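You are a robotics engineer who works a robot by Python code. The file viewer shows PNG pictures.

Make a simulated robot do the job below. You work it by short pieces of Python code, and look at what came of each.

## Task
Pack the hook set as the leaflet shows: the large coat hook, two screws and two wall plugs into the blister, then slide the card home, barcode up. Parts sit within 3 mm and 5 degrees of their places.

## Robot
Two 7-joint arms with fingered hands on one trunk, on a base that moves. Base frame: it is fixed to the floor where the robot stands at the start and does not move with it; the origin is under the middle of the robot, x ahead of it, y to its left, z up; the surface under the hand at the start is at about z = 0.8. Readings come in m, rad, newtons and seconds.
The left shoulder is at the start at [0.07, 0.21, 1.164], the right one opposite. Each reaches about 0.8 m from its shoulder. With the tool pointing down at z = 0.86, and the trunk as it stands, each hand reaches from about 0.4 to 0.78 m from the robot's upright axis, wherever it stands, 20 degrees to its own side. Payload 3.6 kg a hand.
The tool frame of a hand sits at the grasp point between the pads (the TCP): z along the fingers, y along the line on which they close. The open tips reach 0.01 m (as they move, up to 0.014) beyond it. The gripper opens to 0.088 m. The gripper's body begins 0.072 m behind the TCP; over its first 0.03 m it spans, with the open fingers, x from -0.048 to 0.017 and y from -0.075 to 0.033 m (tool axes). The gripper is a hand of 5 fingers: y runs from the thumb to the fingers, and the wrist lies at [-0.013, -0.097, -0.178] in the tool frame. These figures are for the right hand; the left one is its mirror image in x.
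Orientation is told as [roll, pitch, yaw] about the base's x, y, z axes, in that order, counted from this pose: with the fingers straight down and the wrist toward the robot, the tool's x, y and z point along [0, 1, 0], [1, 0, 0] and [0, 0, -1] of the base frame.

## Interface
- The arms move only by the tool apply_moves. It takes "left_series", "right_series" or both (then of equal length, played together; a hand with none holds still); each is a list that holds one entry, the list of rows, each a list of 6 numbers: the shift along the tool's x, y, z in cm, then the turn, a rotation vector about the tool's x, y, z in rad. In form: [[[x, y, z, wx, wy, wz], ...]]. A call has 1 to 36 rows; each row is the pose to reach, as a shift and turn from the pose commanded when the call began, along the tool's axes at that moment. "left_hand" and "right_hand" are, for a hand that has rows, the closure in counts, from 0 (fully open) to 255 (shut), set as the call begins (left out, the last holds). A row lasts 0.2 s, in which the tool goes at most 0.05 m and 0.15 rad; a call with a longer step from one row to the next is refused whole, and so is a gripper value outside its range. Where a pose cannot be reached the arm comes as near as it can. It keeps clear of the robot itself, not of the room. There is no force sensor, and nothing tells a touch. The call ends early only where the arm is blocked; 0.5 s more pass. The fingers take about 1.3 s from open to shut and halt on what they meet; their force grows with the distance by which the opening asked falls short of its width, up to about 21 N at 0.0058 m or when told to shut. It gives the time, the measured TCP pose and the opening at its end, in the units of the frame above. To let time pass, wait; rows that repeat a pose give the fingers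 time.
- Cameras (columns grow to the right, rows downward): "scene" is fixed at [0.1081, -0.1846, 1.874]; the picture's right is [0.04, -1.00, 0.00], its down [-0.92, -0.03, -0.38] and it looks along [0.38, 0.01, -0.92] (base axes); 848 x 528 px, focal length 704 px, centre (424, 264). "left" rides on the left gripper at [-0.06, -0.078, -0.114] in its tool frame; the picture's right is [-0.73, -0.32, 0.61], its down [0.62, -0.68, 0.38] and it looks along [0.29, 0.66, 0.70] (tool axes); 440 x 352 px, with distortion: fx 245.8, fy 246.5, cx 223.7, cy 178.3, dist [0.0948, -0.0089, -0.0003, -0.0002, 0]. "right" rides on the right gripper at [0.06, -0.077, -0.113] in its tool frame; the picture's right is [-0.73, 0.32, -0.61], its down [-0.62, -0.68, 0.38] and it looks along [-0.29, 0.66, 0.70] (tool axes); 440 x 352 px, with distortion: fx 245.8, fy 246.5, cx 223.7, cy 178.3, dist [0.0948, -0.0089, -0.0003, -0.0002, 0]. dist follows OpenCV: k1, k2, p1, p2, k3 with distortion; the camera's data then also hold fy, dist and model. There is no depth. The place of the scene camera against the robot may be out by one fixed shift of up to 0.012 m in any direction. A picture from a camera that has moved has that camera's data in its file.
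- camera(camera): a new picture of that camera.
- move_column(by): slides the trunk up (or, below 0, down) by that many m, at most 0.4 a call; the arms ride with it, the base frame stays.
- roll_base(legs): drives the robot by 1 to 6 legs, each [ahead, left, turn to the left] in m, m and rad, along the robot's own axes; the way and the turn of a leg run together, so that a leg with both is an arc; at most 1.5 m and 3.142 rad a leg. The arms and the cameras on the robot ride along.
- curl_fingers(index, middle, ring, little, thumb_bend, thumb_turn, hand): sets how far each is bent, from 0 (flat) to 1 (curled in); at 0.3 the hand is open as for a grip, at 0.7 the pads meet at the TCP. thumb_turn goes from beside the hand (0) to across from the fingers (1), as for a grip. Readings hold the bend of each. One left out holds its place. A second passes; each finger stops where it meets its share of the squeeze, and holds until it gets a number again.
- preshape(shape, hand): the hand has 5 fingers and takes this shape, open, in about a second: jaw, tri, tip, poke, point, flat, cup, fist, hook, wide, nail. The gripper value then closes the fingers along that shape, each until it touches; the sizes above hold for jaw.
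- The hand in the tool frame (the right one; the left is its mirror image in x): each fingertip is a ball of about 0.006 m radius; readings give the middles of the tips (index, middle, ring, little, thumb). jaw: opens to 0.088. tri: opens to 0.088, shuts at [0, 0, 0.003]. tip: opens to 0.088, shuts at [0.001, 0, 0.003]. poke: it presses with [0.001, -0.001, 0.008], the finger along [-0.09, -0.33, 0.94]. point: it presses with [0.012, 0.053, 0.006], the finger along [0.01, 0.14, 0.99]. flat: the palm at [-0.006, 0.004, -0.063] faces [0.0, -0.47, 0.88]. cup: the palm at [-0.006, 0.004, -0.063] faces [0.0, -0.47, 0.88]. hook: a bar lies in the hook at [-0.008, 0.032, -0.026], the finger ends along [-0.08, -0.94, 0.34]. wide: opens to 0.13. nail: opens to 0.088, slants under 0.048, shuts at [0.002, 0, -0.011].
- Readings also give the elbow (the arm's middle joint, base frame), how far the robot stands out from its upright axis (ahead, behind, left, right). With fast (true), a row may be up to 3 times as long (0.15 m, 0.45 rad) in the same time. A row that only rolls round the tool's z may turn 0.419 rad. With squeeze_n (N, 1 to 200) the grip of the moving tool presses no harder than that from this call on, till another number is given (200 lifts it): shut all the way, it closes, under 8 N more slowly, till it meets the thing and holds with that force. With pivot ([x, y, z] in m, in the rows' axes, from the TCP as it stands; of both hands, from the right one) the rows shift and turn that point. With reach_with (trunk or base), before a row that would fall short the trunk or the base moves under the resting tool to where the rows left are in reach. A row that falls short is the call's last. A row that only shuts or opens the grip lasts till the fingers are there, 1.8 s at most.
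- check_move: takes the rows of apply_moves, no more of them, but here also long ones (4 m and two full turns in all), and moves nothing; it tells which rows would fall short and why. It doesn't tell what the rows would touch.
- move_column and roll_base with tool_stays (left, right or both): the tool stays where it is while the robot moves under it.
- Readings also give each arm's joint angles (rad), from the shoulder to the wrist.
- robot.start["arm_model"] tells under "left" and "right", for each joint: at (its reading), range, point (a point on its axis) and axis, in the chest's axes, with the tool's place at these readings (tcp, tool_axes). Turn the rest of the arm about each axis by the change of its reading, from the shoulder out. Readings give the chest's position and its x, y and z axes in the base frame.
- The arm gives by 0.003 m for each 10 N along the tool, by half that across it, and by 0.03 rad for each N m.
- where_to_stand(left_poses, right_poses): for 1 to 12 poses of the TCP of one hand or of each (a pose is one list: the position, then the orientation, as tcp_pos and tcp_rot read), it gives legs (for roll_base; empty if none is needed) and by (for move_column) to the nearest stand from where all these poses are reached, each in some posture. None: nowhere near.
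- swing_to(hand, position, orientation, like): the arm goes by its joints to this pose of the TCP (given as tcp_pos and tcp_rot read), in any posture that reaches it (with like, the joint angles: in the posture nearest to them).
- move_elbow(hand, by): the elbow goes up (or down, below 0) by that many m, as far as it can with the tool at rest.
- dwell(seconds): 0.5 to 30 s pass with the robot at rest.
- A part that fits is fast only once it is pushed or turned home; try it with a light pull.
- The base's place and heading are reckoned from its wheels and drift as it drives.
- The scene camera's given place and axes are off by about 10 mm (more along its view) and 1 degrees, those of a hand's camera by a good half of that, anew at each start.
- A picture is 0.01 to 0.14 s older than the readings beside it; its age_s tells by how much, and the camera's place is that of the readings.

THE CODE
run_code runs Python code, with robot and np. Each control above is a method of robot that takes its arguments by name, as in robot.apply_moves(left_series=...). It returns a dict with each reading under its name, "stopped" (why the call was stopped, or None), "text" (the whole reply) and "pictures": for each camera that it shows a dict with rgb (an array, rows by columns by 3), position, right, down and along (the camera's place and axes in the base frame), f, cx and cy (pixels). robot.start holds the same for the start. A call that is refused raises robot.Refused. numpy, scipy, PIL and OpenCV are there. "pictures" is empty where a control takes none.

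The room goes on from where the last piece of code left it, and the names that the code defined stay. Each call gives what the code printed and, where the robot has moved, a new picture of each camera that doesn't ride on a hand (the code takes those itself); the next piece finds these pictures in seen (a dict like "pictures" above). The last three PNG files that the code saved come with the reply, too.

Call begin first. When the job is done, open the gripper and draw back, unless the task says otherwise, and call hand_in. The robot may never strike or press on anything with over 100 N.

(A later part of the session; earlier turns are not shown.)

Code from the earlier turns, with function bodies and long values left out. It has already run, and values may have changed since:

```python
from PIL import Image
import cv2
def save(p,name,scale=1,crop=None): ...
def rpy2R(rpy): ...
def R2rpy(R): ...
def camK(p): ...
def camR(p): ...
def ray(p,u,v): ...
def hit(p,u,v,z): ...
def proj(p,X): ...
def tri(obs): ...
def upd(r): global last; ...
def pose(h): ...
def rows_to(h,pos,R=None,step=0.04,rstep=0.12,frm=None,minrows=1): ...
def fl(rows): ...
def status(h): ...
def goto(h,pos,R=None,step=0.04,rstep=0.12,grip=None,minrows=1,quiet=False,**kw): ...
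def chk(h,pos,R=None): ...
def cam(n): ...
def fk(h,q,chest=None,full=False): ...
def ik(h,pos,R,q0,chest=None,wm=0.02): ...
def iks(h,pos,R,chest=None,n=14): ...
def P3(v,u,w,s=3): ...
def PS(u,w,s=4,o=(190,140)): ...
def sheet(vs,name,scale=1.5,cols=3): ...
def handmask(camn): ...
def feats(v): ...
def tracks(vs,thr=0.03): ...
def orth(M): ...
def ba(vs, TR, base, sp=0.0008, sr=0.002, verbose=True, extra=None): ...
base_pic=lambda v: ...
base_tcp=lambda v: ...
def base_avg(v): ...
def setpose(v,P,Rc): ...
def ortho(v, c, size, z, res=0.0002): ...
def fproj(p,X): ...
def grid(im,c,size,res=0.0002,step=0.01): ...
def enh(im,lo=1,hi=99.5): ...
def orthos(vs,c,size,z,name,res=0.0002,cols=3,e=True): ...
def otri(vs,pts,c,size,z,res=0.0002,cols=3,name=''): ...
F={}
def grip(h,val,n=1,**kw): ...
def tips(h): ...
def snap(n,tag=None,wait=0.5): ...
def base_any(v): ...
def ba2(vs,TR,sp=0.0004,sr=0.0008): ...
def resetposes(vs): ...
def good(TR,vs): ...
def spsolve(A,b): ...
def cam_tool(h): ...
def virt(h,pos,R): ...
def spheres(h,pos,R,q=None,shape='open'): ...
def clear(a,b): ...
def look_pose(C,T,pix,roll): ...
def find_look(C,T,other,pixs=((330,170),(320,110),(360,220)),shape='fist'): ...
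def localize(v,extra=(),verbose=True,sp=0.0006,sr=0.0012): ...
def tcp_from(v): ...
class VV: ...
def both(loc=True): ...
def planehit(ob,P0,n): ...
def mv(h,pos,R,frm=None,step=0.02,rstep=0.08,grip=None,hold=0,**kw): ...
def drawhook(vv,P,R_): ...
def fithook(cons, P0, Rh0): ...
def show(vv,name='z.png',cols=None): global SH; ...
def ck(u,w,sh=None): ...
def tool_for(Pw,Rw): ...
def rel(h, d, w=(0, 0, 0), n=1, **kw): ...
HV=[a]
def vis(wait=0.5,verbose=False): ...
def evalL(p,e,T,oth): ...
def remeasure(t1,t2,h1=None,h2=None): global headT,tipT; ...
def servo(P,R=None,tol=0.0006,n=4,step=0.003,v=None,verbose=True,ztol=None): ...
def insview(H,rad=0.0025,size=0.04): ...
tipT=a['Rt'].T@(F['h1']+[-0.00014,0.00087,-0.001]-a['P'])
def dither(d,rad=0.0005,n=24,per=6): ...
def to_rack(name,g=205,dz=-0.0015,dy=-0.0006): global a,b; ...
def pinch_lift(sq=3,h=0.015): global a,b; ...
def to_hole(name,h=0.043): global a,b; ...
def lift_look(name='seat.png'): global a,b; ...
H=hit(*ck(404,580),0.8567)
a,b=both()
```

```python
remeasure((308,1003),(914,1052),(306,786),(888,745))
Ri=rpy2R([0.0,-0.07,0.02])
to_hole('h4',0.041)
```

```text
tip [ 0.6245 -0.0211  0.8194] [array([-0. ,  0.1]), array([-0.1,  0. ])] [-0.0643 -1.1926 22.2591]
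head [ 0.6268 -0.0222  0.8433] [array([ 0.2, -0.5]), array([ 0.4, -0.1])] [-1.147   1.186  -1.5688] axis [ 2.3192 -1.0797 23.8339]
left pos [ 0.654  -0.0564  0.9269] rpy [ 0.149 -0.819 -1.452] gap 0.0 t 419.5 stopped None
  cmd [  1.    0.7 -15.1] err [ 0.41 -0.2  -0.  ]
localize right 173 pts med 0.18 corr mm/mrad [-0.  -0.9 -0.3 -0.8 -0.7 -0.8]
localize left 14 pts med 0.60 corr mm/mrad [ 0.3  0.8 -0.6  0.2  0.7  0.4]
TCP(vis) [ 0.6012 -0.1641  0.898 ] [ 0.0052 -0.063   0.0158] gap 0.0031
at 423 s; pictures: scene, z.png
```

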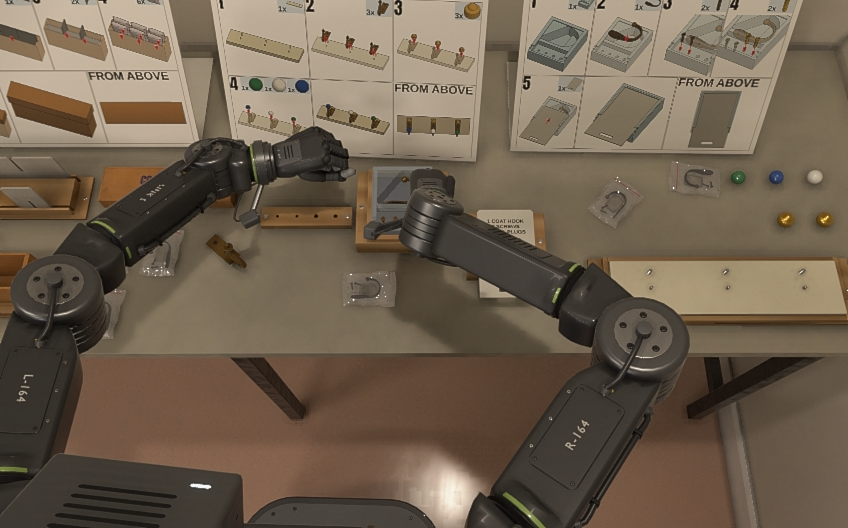

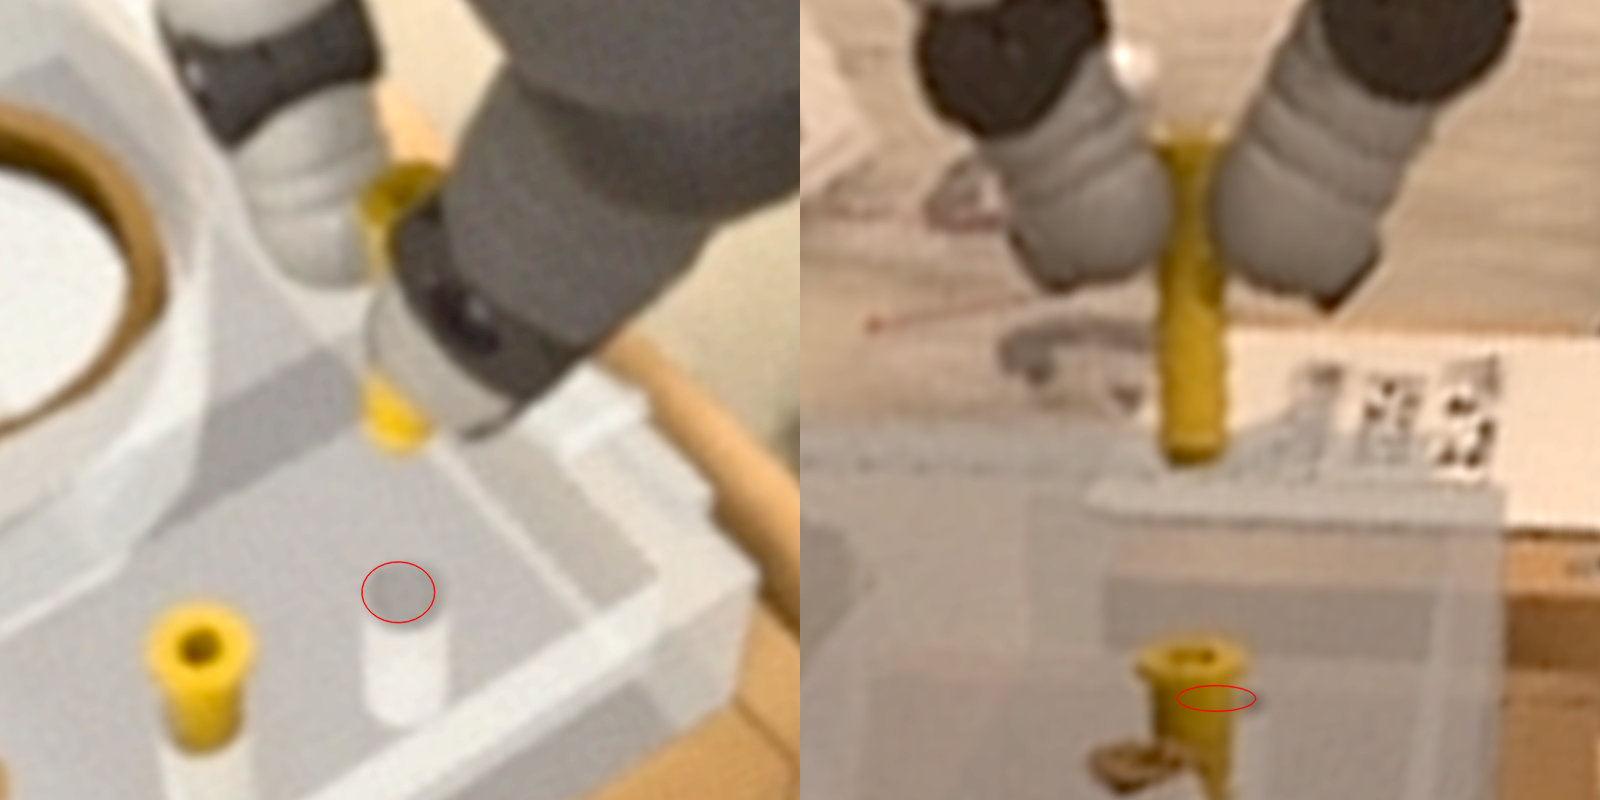

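```python
remeasure((399,430),(1193,457),(406,205),(1190,137))
H=hit(*ck(406,596),0.8567); print(H,F['h4'])
a=servo(H+[0,0,0.009]-a['Rt']@tipT,None,tol=0.001,n=1,v=a)
a=servo(H+[0,0,0.0025]-a['Rt']@tipT,None,tol=0.0004,ztol=0.0008,n=4,v=a)
b=snap('left',wait=0); localize(b); insview(H,0.0035)
```

```text
tip [ 0.6017 -0.1644  0.8755] [array([-0.,  0.]), array([-0.,  0.])] [-0.4289 -0.8421 22.5075]
head [ 0.6021 -0.1653  0.8997] [array([-0.,  0.]), array([-0.,  0.])] [-1.1398  1.0156 -1.6619] axis [ 0.3454 -0.8305 24.2345]
[ 0.5992 -0.1634  0.8567] [ 0.5998 -0.163   0.857 ]
  cmd [-2.1  0.6 -9.3] err [ 1.27 -0.85  0.32]
  cmd [-0.8  0.5 -6.3] err [-1.03  0.41  0.55]
  cmd [ 0.6 -0.2 -0.3] err [-0.94 -0.08 -0.07]
  cmd [0.6 0.  0. ] err [0.29 0.52 0.94]
  cmd [-0.2 -0.3 -0.6] err [ 0.27 -0.08  0.24]
localize left 16 pts med 0.65 corr mm/mrad [ 0.3  1.  -0.8 -0.   0.8  0.6]
tip-hole mm [ 0.2437 -0.0717  2.7405] tips [[ 0.6061 -0.1625  0.8793]
 [ 0.5927 -0.163   0.8798]]
at 429 s; pictures: scene, z.png
```

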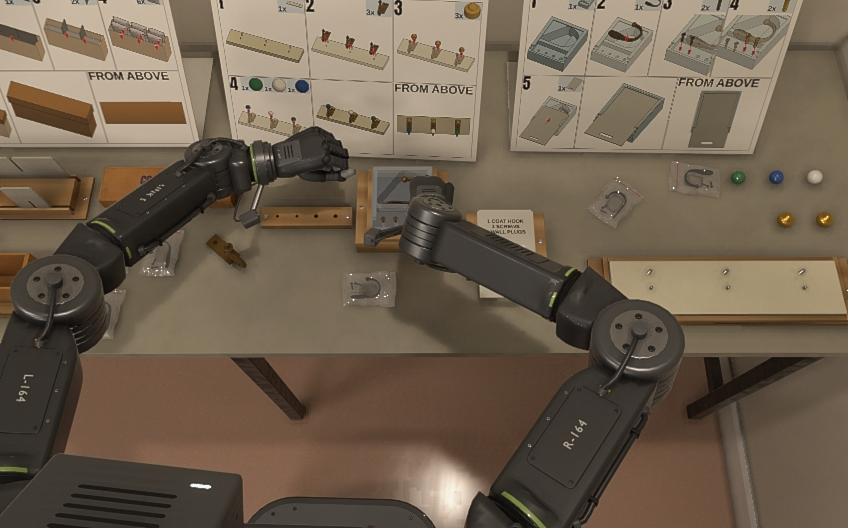

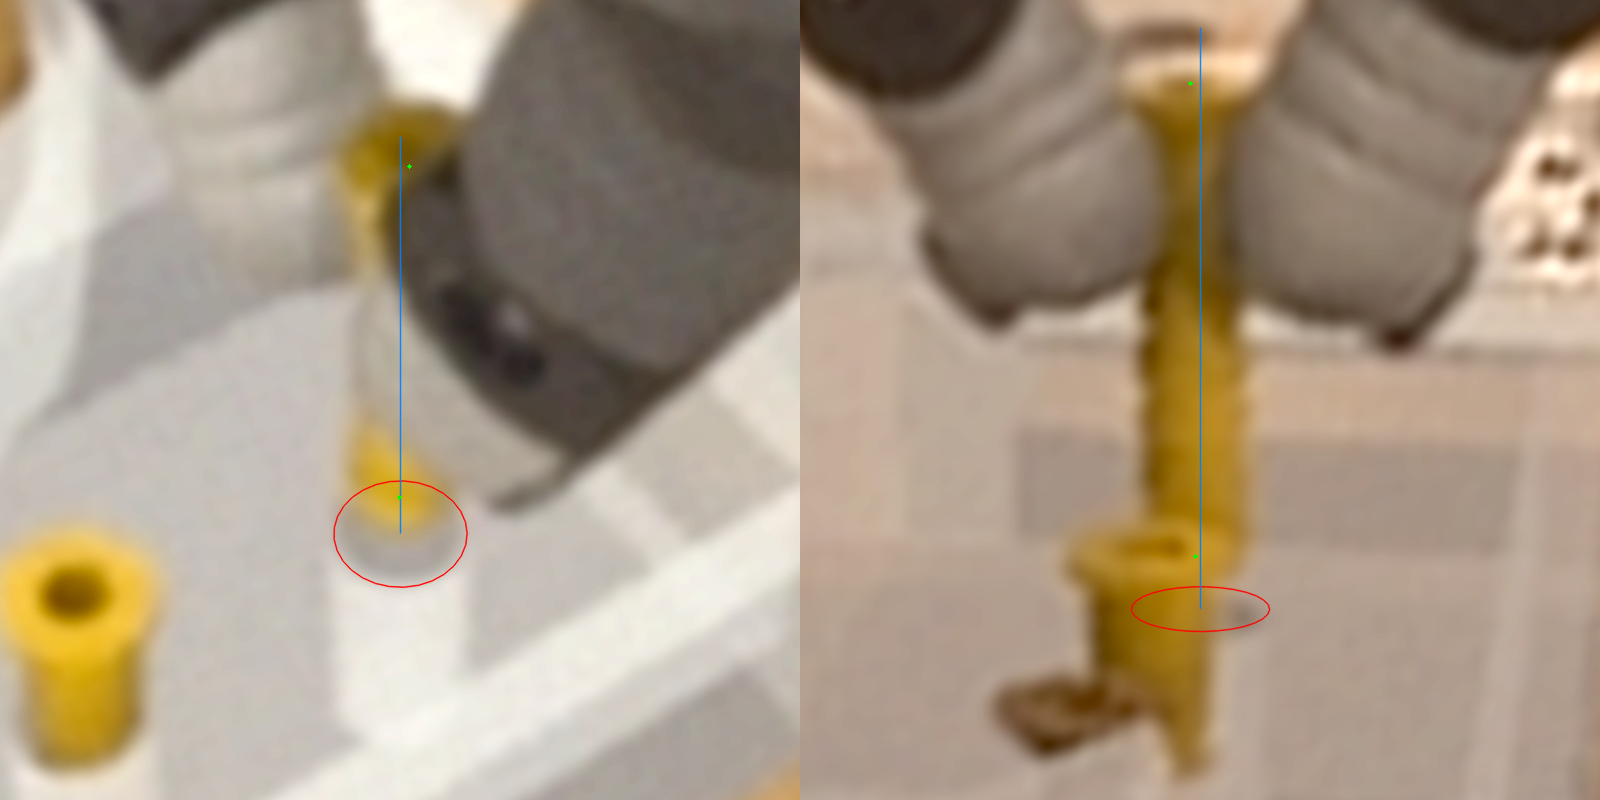

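```python
dither([0.0,0.0002,-0.0065],rad=0.0004,n=30)
a,b=both(); insview(H,0.0035)
```

```text
localize right 159 pts med 0.22 corr mm/mrad [-0.4 -0.3 -0.1  0.4 -0.1 -0.8]
localize left 16 pts med 0.64 corr mm/mrad [ 0.2  0.9 -0.7  0.5  0.8  0.6]
TCP(vis) [ 0.5988 -0.1629  0.8746] [ 0.0055 -0.0629  0.0161] gap 0.0031
tip-hole mm [ 0.1822  0.1889 -4.6467] tips [[ 0.6061 -0.1623  0.8719]
 [ 0.5926 -0.1628  0.8724]]
at 436 s; pictures: scene, z.png
```

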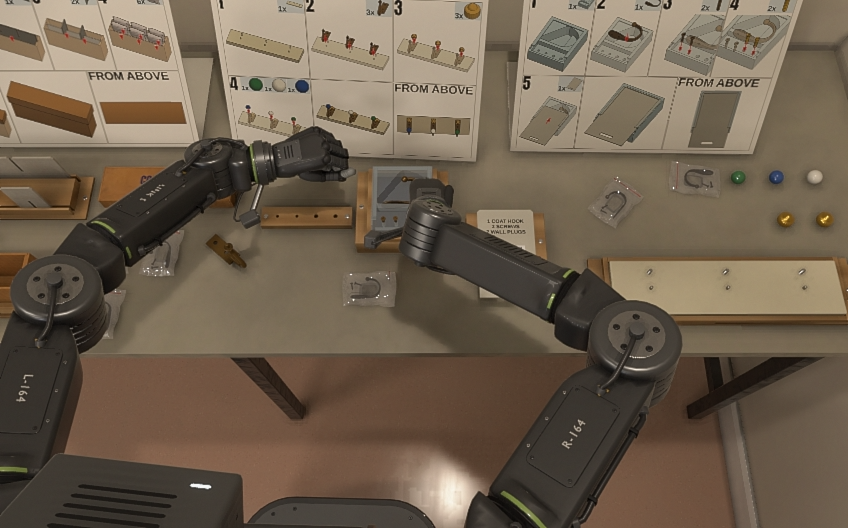

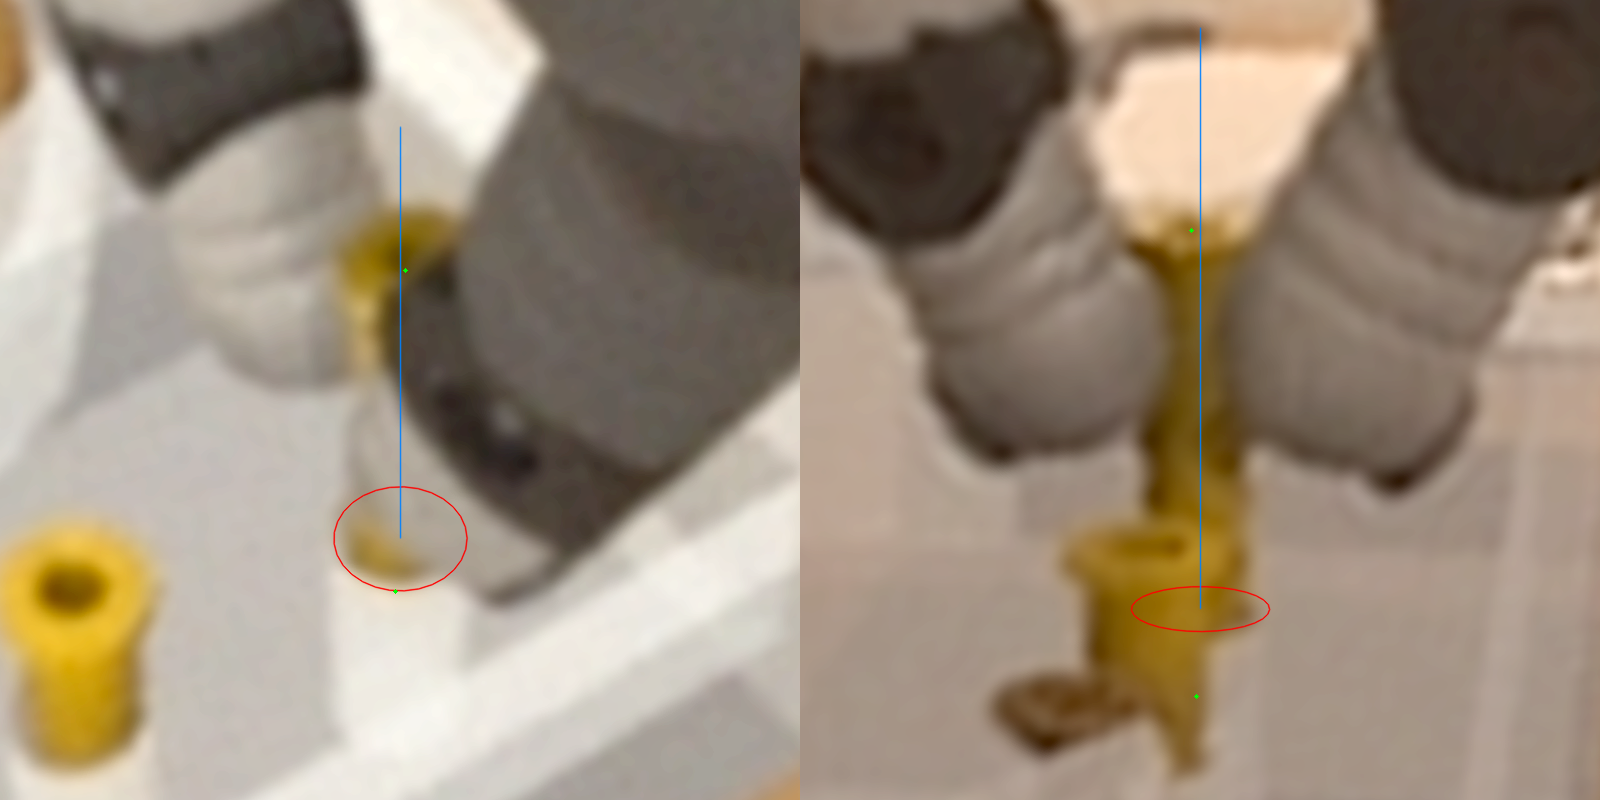

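```python
rel('right',[0.0003,0,-0.0013],n=2)
grip('right',219); tips('right')
a,b=both(); insview(H,0.0035)
```

```text
right tip gap 0.0138 bend [0.66, 0.95, 0.97, 0.98, 0.64, 1.0] 
    [[1.0, 9.8, 3.1], [-7.2, -3.0, -42.2], [-19.8, -5.7, -49.1], [-30.4, -7.4, -53.7], [-0.7, -11.7, 1.4]]
localize right 161 pts med 0.22 corr mm/mrad [ 0.2  0.3  0.5  0.5 -1.  -0.2]
localize left 17 pts med 0.58 corr mm/mrad [ 0.3  0.9 -0.8 -0.4  0.7  0.9]
TCP(vis) [ 0.5998 -0.163   0.8736] [ 0.0054 -0.0631  0.0163] gap 0.0101
tip-hole mm [ 1.2348  0.1111 -5.633 ] tips [[ 0.6098 -0.1618  0.8711]
 [ 0.5902 -0.163   0.8714]]
at 439 s; pictures: scene, z.png
```

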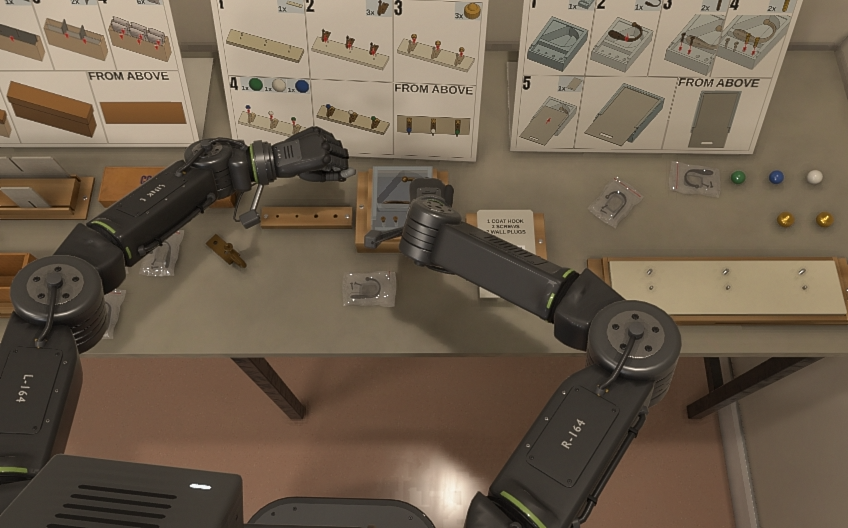

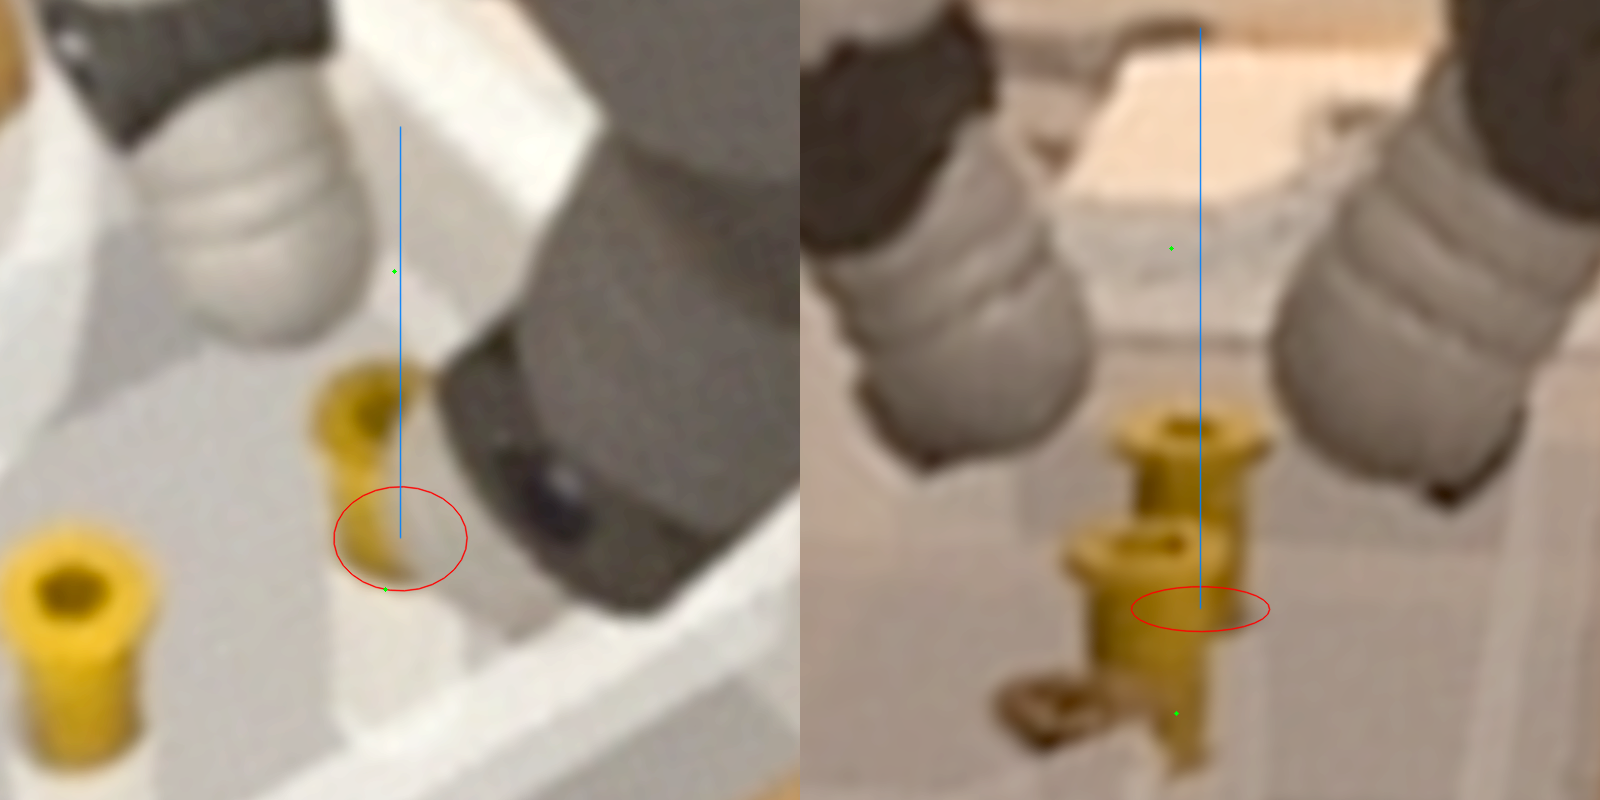

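```python
rel('right',[0,0,0.008],n=4); rel('right',[0,-0.008,0.03],n=4)
PV=[]
a,b=both(); PV+=[a,b]
for p_,e in [([0.615,-0.19,0.92],[0,0.3,0.0]),([0.60,-0.20,0.92],[0,0,0.45]),([0.60,-0.20,0.915],[0,-0.55,0.3])]:
    goto('right',p_,rpy2R(e),step=0.03); v=snap('right'); localize(v); PV.append(v)
orthos([PV[0],PV[2],PV[3],PV[4]],(0.599,-0.133),(0.045,0.11),0.8665,'o.png',res=0.000125,cols=2)
show([VV(PV[4],[0.59,-0.09,0.868],0.04,600),VV(PV[4],[0.59,-0.175,0.868],0.04,600),VV(PV[1],[0.59,-0.09,0.868],0.04,600),VV(PV[1],[0.59,-0.175,0.868],0.04,600),VV(PV[3],[0.59,-0.09,0.868],0.04,600),VV(PV[3],[0.59,-0.175,0.868],0.04,600)],cols=3)
```

```text
localize right 185 pts med 0.20 corr mm/mrad [ 0.5 -0.2 -0.5 -0.5 -0.5 -0.9]
localize left 17 pts med 0.54 corr mm/mrad [ 0.2  1.  -0.8 -0.1  1.   0.6]
TCP(vis) [ 0.5998 -0.1716  0.9116] [ 0.005  -0.0627  0.0158] gap 0.0127
right pos [ 0.6148 -0.1897  0.9197] rpy [0.002 0.3   0.004] gap 0.0129 t 444.0 stopped None
localize right 100 pts med 0.29 corr mm/mrad [-0.5  0.   0.2 -0.3  0.3  0. ]
right pos [ 0.599  -0.2004  0.921 ] rpy [-0.005 -0.003  0.449] gap 0.0129 t 446.1 stopped None
localize right 145 pts med 0.20 corr mm/mrad [ 0.1  0.4 -0.1  0.2  0.6  0.3]
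right pos [ 0.6002 -0.1992  0.9144] rpy [ 0.    -0.549  0.3  ] gap 0.0129 t 448.2 stopped None
localize right 141 pts med 0.33 corr mm/mrad [-0.3 -0.2 -0.1 -0.5 -0.1  0.3]
at 449 s; pictures: scene, o.png, z.png
```

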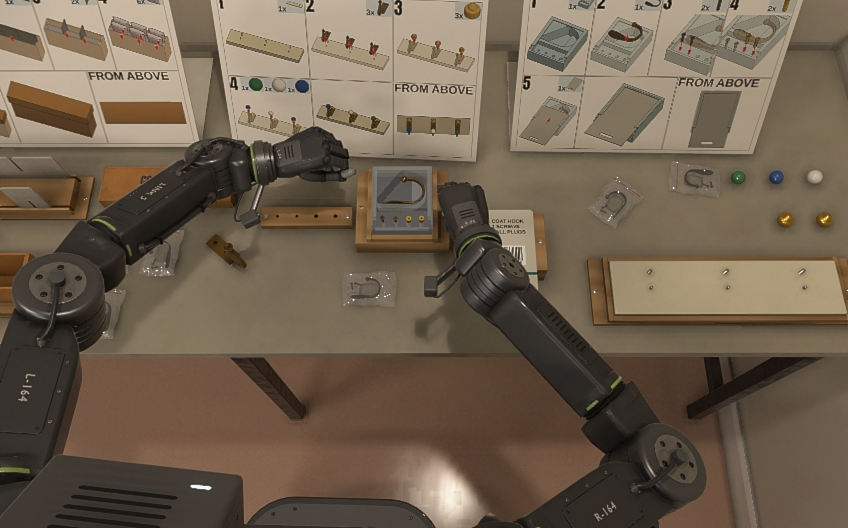

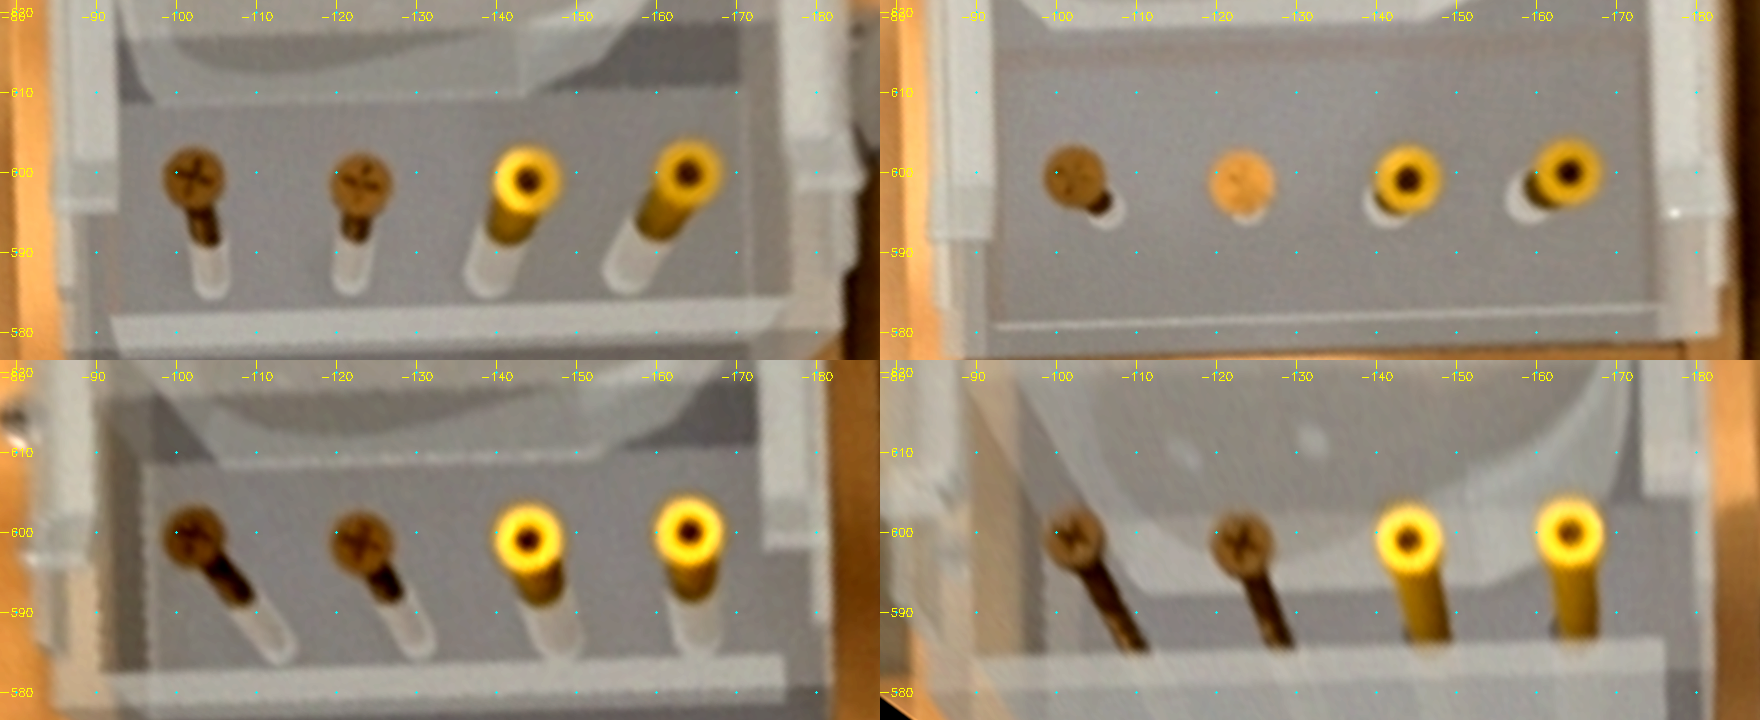

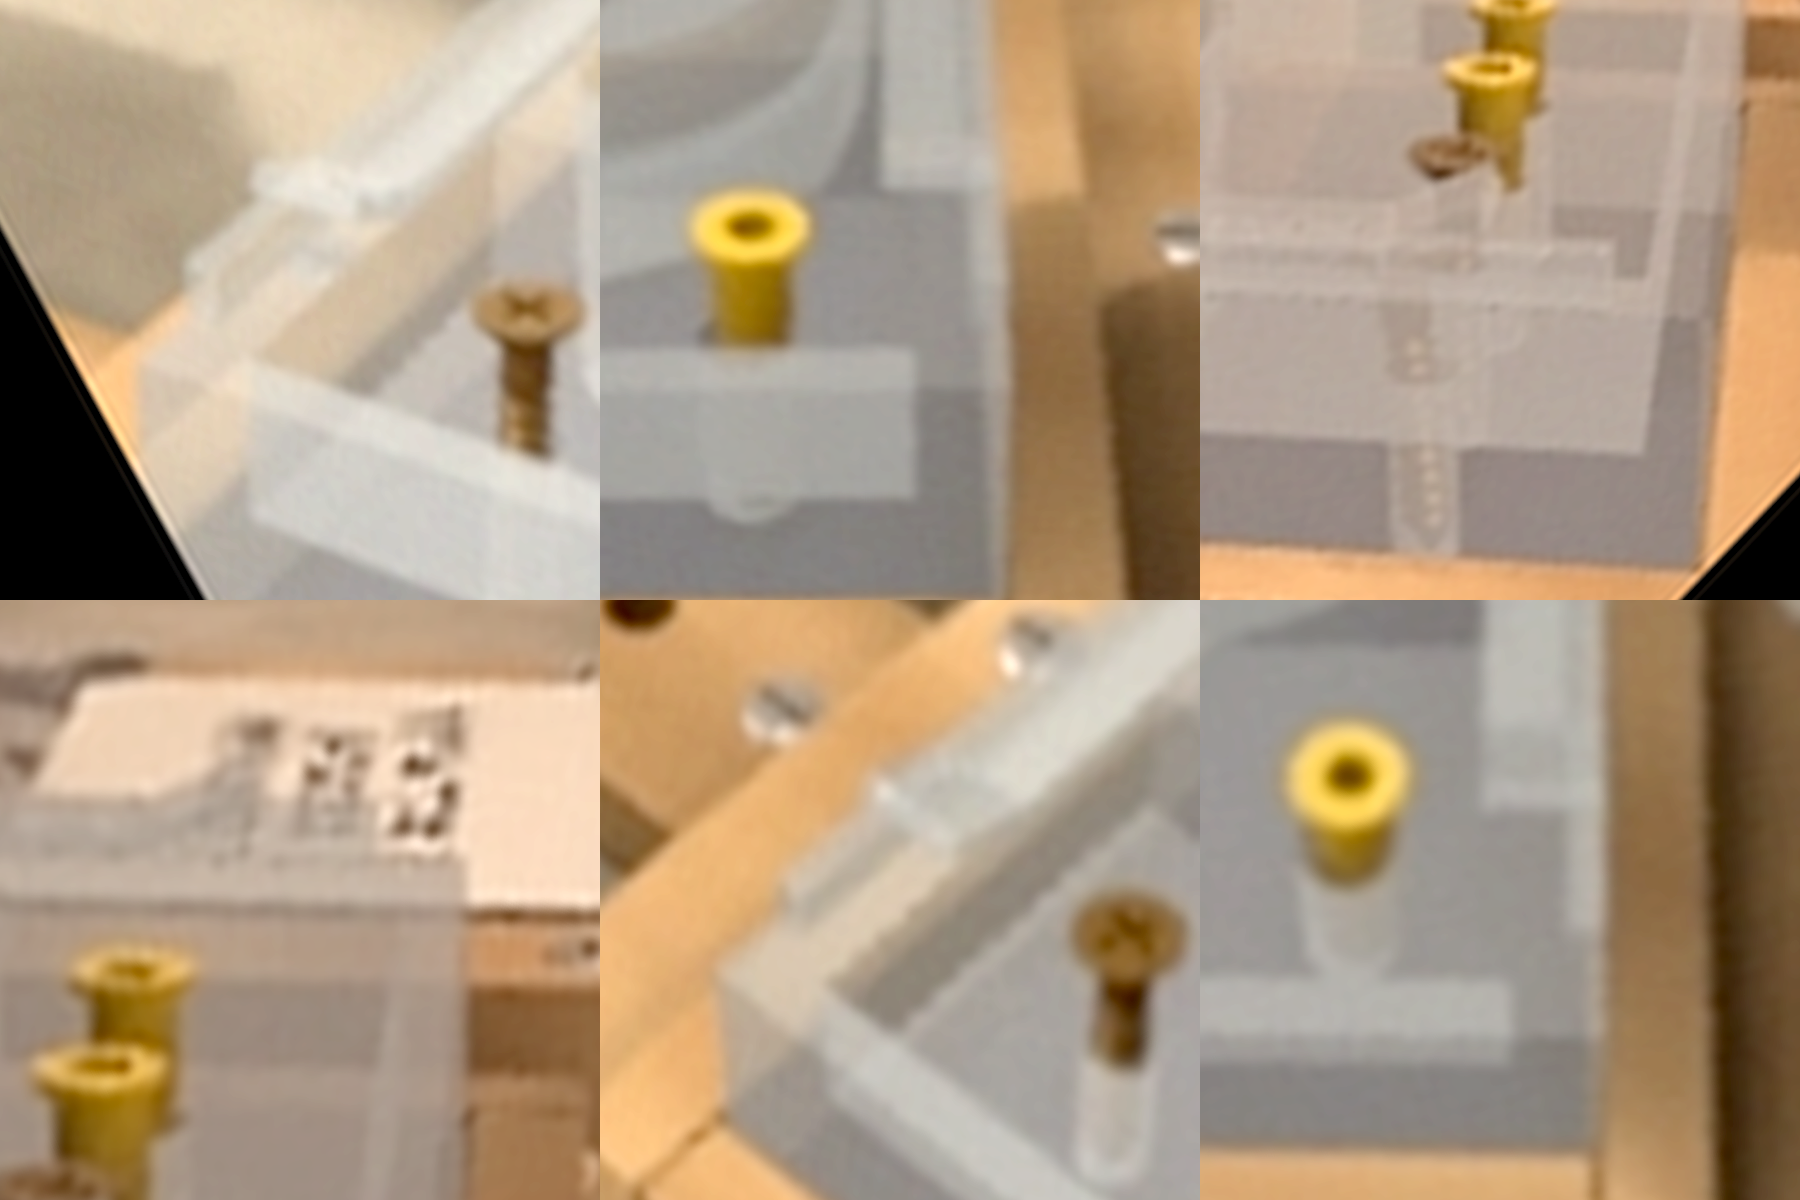

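```python
vs=[PV[0],PV[2],PV[3],PV[4]]; B=((0.599,-0.133),(0.045,0.11),0.8665)
TOP={}
for n,pts in dict(s1=[(193,178),(1073,177),(194,538),(1074,538)],s2=[(361,184),(1241,182),(361,544),(1241,545)],p1=[(528,180),(1408,180),(528,540),(1408,540)],p2=[(688,174),(1569,173),(689,532),(1570,533)]).items():
    TOP[n]=otri(vs,pts,*B,res=0.000125,cols=2,name=n)
c=(0.599,-0.133);sz=(0.02,0.08)
ims=[grid(enh(ortho(v,c,sz,z,0.00009)),c,sz,0.00009,0.005) for v in vs[:3] for z in (0.8567,0.8415)]
Image.fromarray(np.vstack([np.hstack(ims[i:i+2]) for i in (0,2,4)])).save('o.png')
```

```text
s1 [ 0.5994 -0.1021  0.8663] max res px 0.1
s2 [ 0.5987 -0.1231  0.8663] max res px 0.2
p1 [ 0.599  -0.144   0.8665] max res px 0.0
p2 [ 0.5999 -0.1641  0.8664] max res px 0.2
at 449 s; pictures: o.png
```

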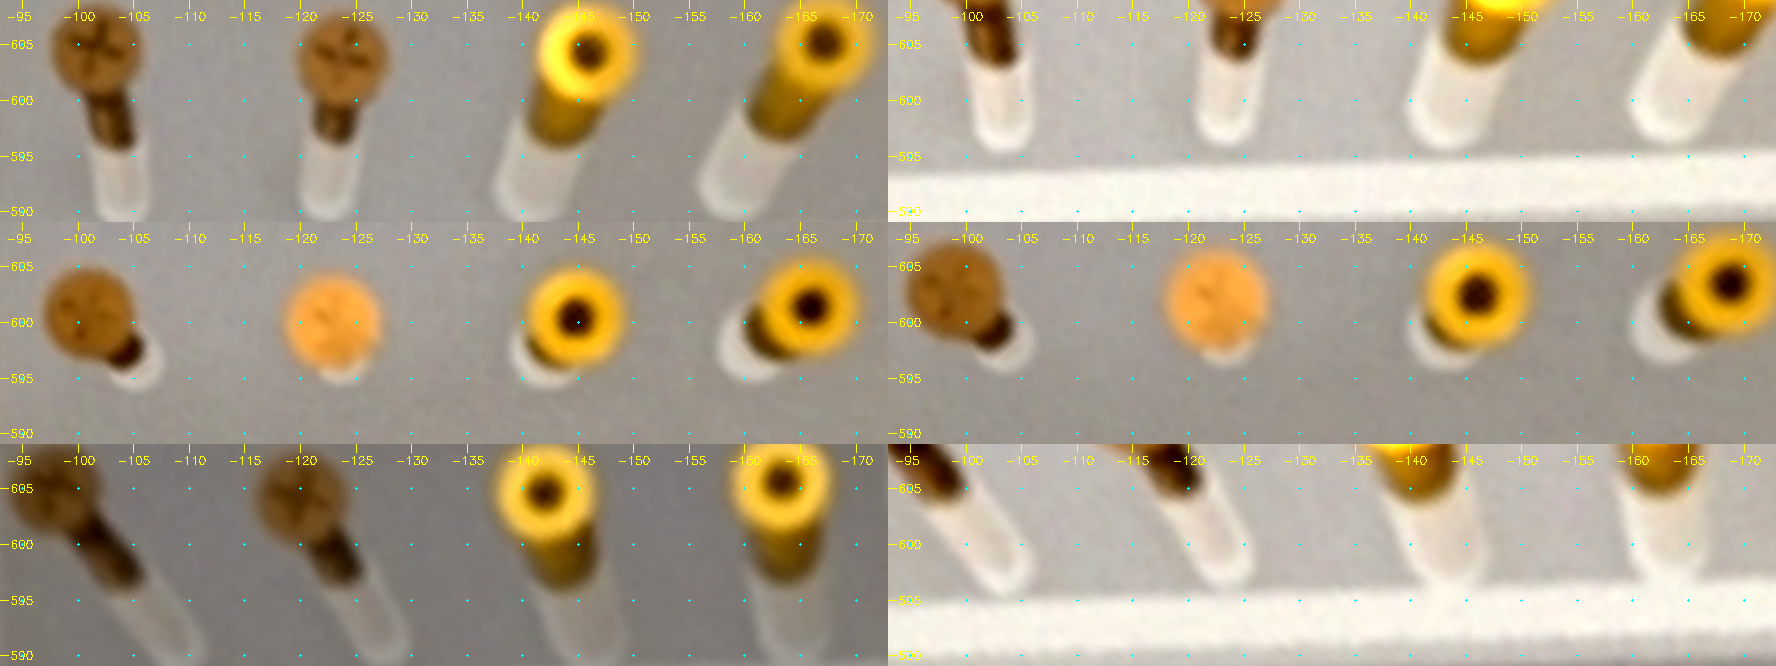

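```python
goto('right',[0.62,-0.165,0.915],rpy2R([0,0.4,0.0]),step=0.03)
ims=[];c=(0.599,-0.133);sz=(0.018,0.08)
for k in range(4):
    v=snap('right',wait=1.3)
    if k==0: localize(v); v0=v
    else: setpose(v,v0['position'],camR(v0).T)
    ims.append(grid(enh(ortho(v,c,sz,0.8664,0.00007)),c,sz,0.00007,0.005))
print(v0['position'])
Image.fromarray(np.vstack(ims)).save('o.png')
```

```text
right pos [ 0.6218 -0.165   0.9154] rpy [0.005 0.398 0.007] gap 0.0129 t 451.0 stopped None
localize right 83 pts med 0.35 corr mm/mrad [-0.4  0.1 -0.4 -0.1  1.2  0.6]
[ 0.5939 -0.1032  1.0581]
at 456 s; pictures: scene, o.png
```

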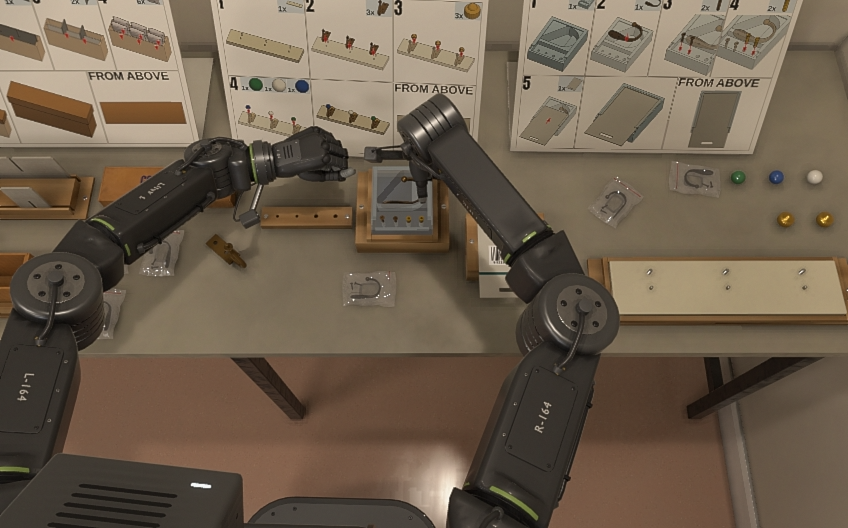

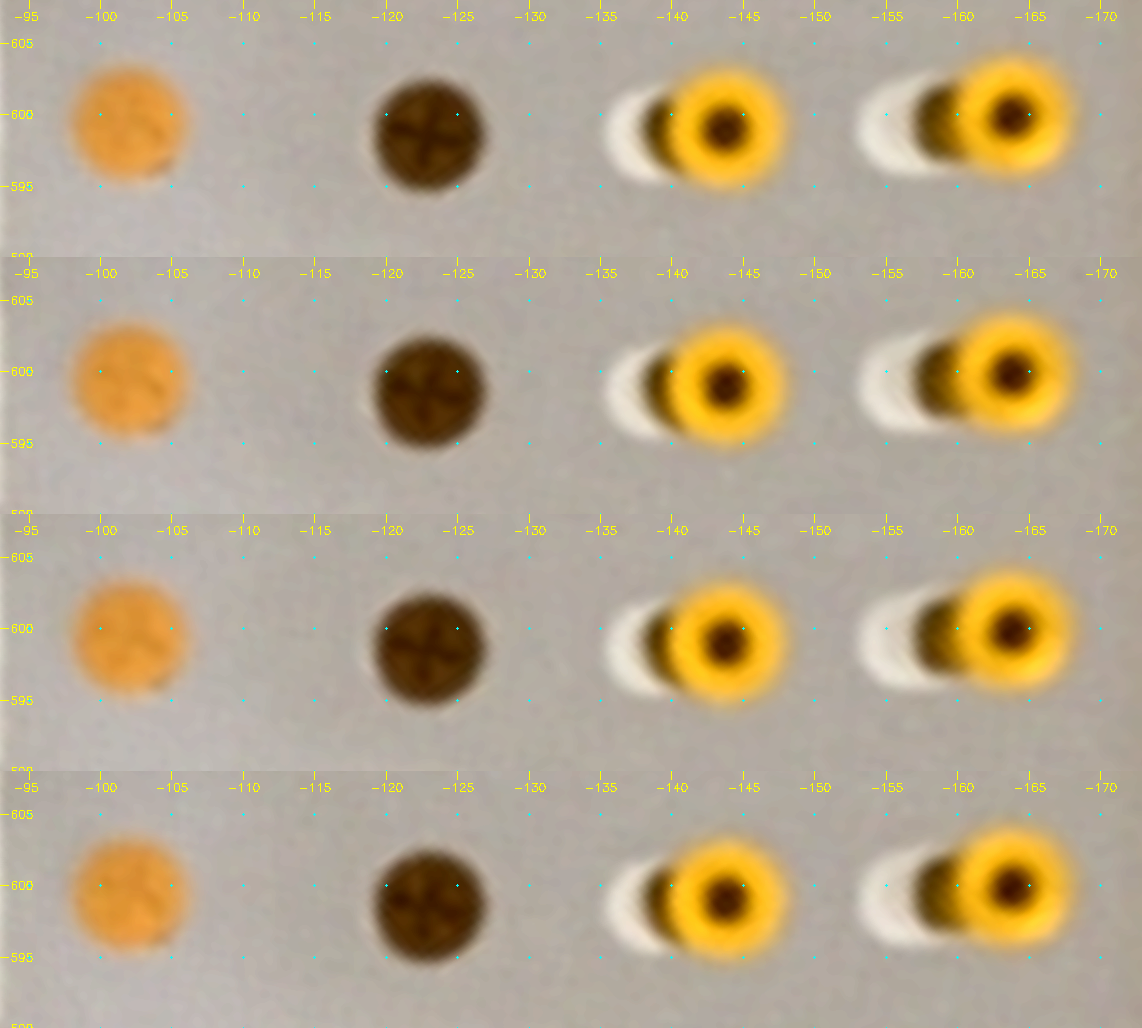

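```python
H1=np.array([0.5980,-0.1033,0.8567])
def sideview(v,X,size=0.032,px=600):
    x=VV(v,X,size,px); g=cv2.cvtColor(x.im,cv2.COLOR_RGB2LAB); g[...,0]=cv2.createCLAHE(4,(4,4)).apply(g[...,0]); x.im=cv2.cvtColor(g,cv2.COLOR_LAB2RGB); return x
b=snap('left'); localize(b)
l=[sideview(v,H1+[0,0,-0.002]) for v in (b,PV[4],PV[0])]+[sideview(v,H1+[0.0005,-0.02,-0.002]) for v in (b,PV[4],PV[0])]
for x in l[:3]: x.dot([H1+[0,0,z] for z in (-0.0152,0,0.0096)],(255,0,0))
for x in l[3:]: x.dot([H1+[0.0005,-0.02,z] for z in (-0.0152,0,0.0096)],(255,0,0))
show(l,cols=3)
```

```text
localize left 15 pts med 0.62 corr mm/mrad [-0.2  0.5 -0.2  0.1  0.5 -0.1]
at 457 s; pictures: scene, z.png
```

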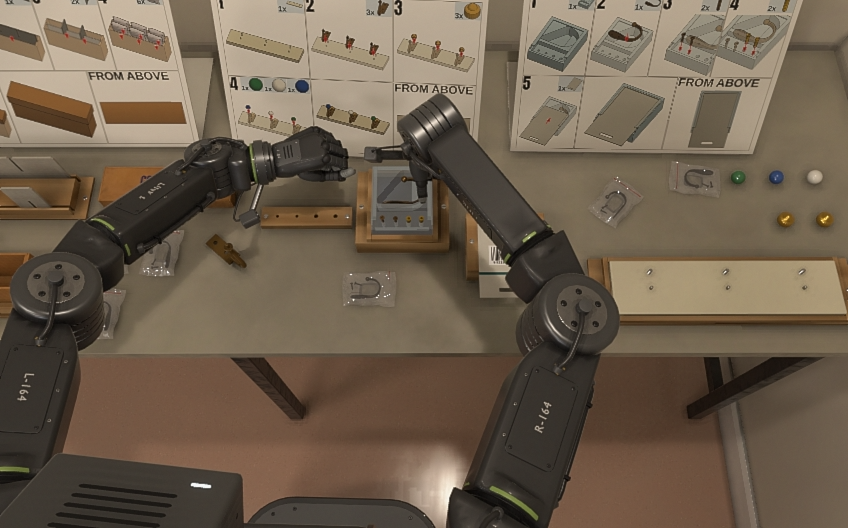

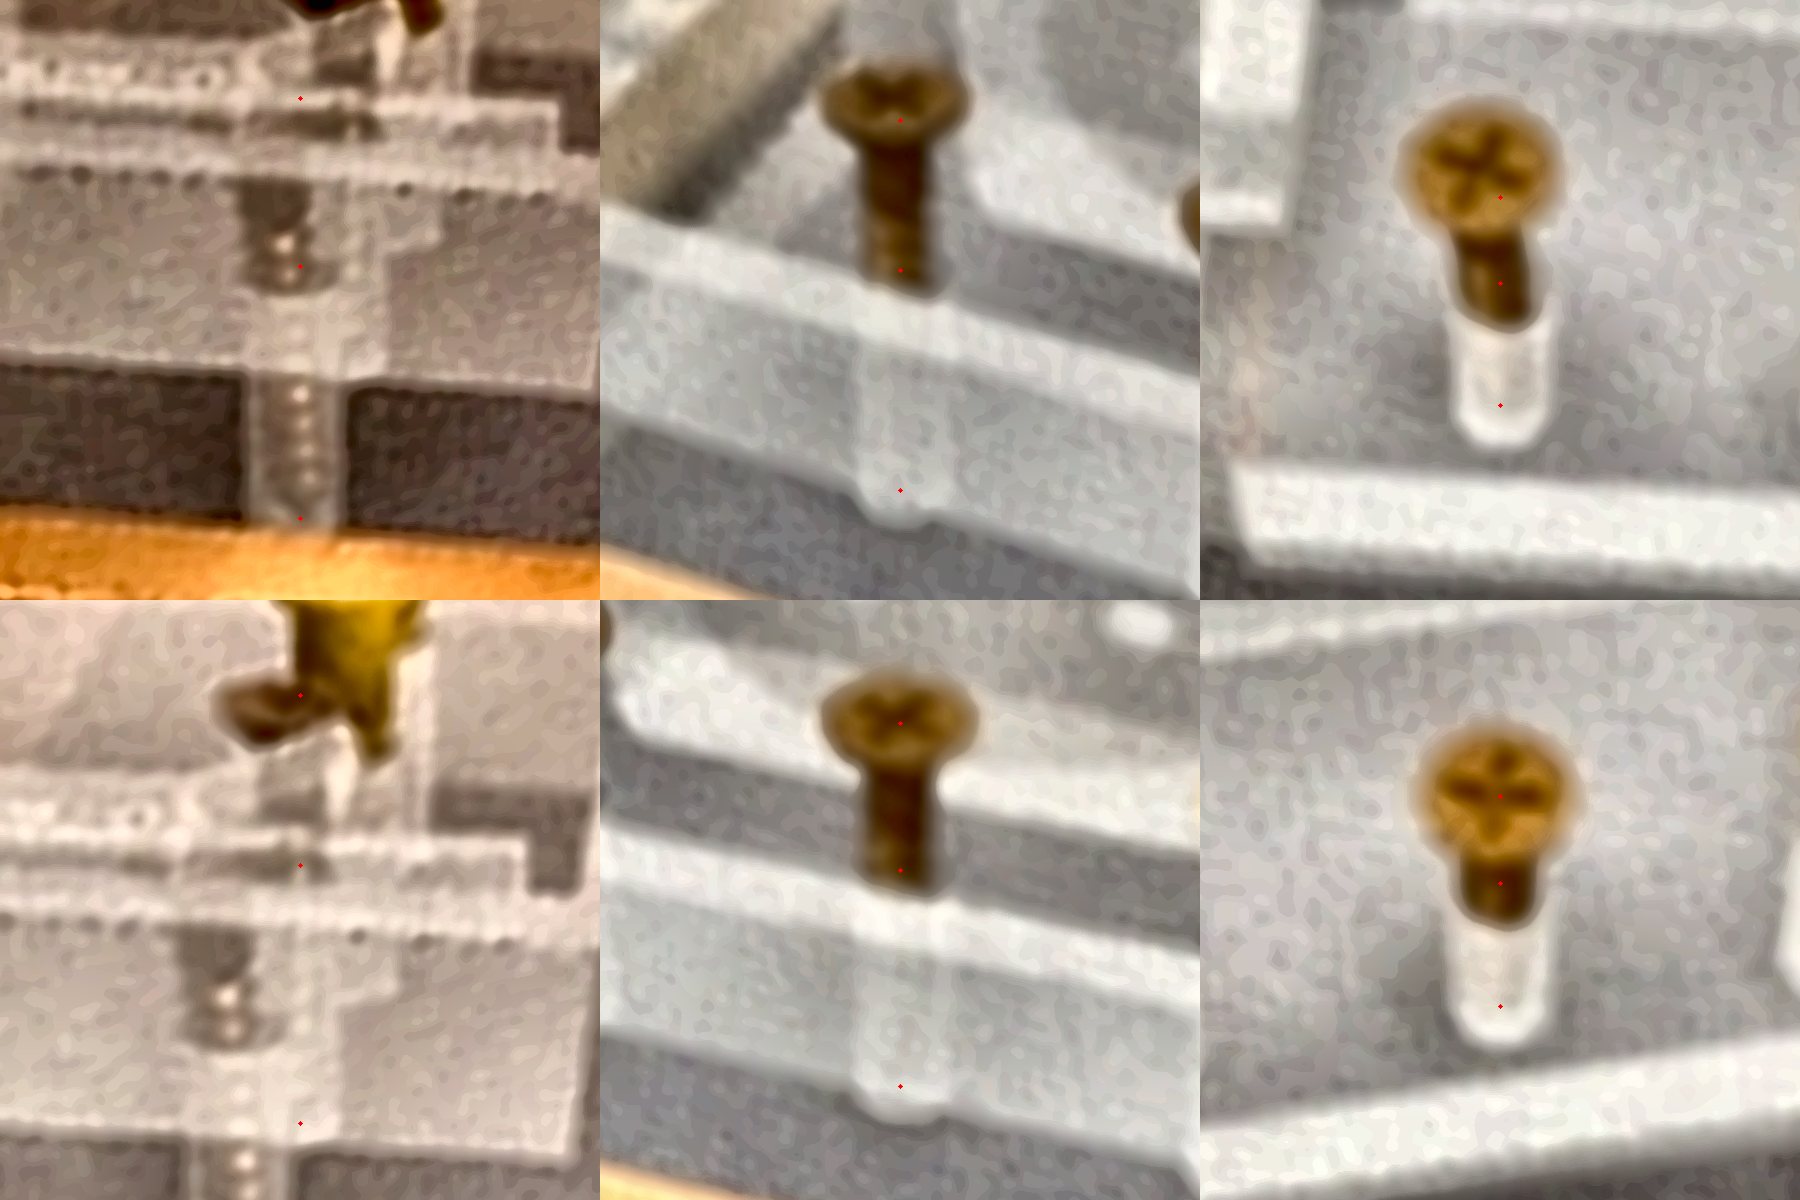

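```python
c=(0.652,-0.133);sz=(0.08,0.09)
ims=[grid(enh(ortho(v,c,sz,0.854,0.00012)),c,sz,0.00012,0.005) for v in (HV[2],v0)]
Image.fromarray(np.hstack(ims)).save('o.png')
Rp=rpy2R([0,-0.2,0.02])
goto('right',[0.60,-0.125,0.935],Rp,step=0.02)
upd(robot.preshape(shape='poke',hand='right')); tips('right')
a,b=both(); tips('right')
show([VV(x,a['P']+[0,0,0.005],0.11,700).ball(a['tips'],0.006) for x in (a,b)])
```

```text
right pos [ 0.5985 -0.1246  0.9339] rpy [-0.009 -0.194  0.017] gap 0.0129 t 458.2 stopped None
right poke gap 0.0 bend [0.69, 0.91, 0.91, 0.91, 1.0, 0.93] 
    [[1.9, 3.8, 3.8], [-7.1, -2.3, -36.4], [-21.0, -5.9, -40.6], [-31.9, -7.3, -46.1], [10.1, 1.1, -32.4]]
localize right 143 pts med 0.23 corr mm/mrad [-0.1  0.4 -0.1  0.1 -0.2 -0.1]
localize left 20 pts med 0.38 corr mm/mrad [-0.2  0.6 -0.3 -0.5  0.6  0. ]
TCP(vis) [ 0.5994 -0.1251  0.9326] [-0.0079 -0.1941  0.016 ] gap 0.0
right poke gap 0.0 bend [0.71, 0.93, 0.95, 0.96, 1.0, 1.0] 
    [[2.3, -0.9, 1.8], [-7.8, -3.0, -39.3], [-20.7, -5.6, -45.9], [-32.1, -6.3, -51.7], [6.6, -2.2, -34.0]]
at 460 s; pictures: scene, o.png, z.png
```

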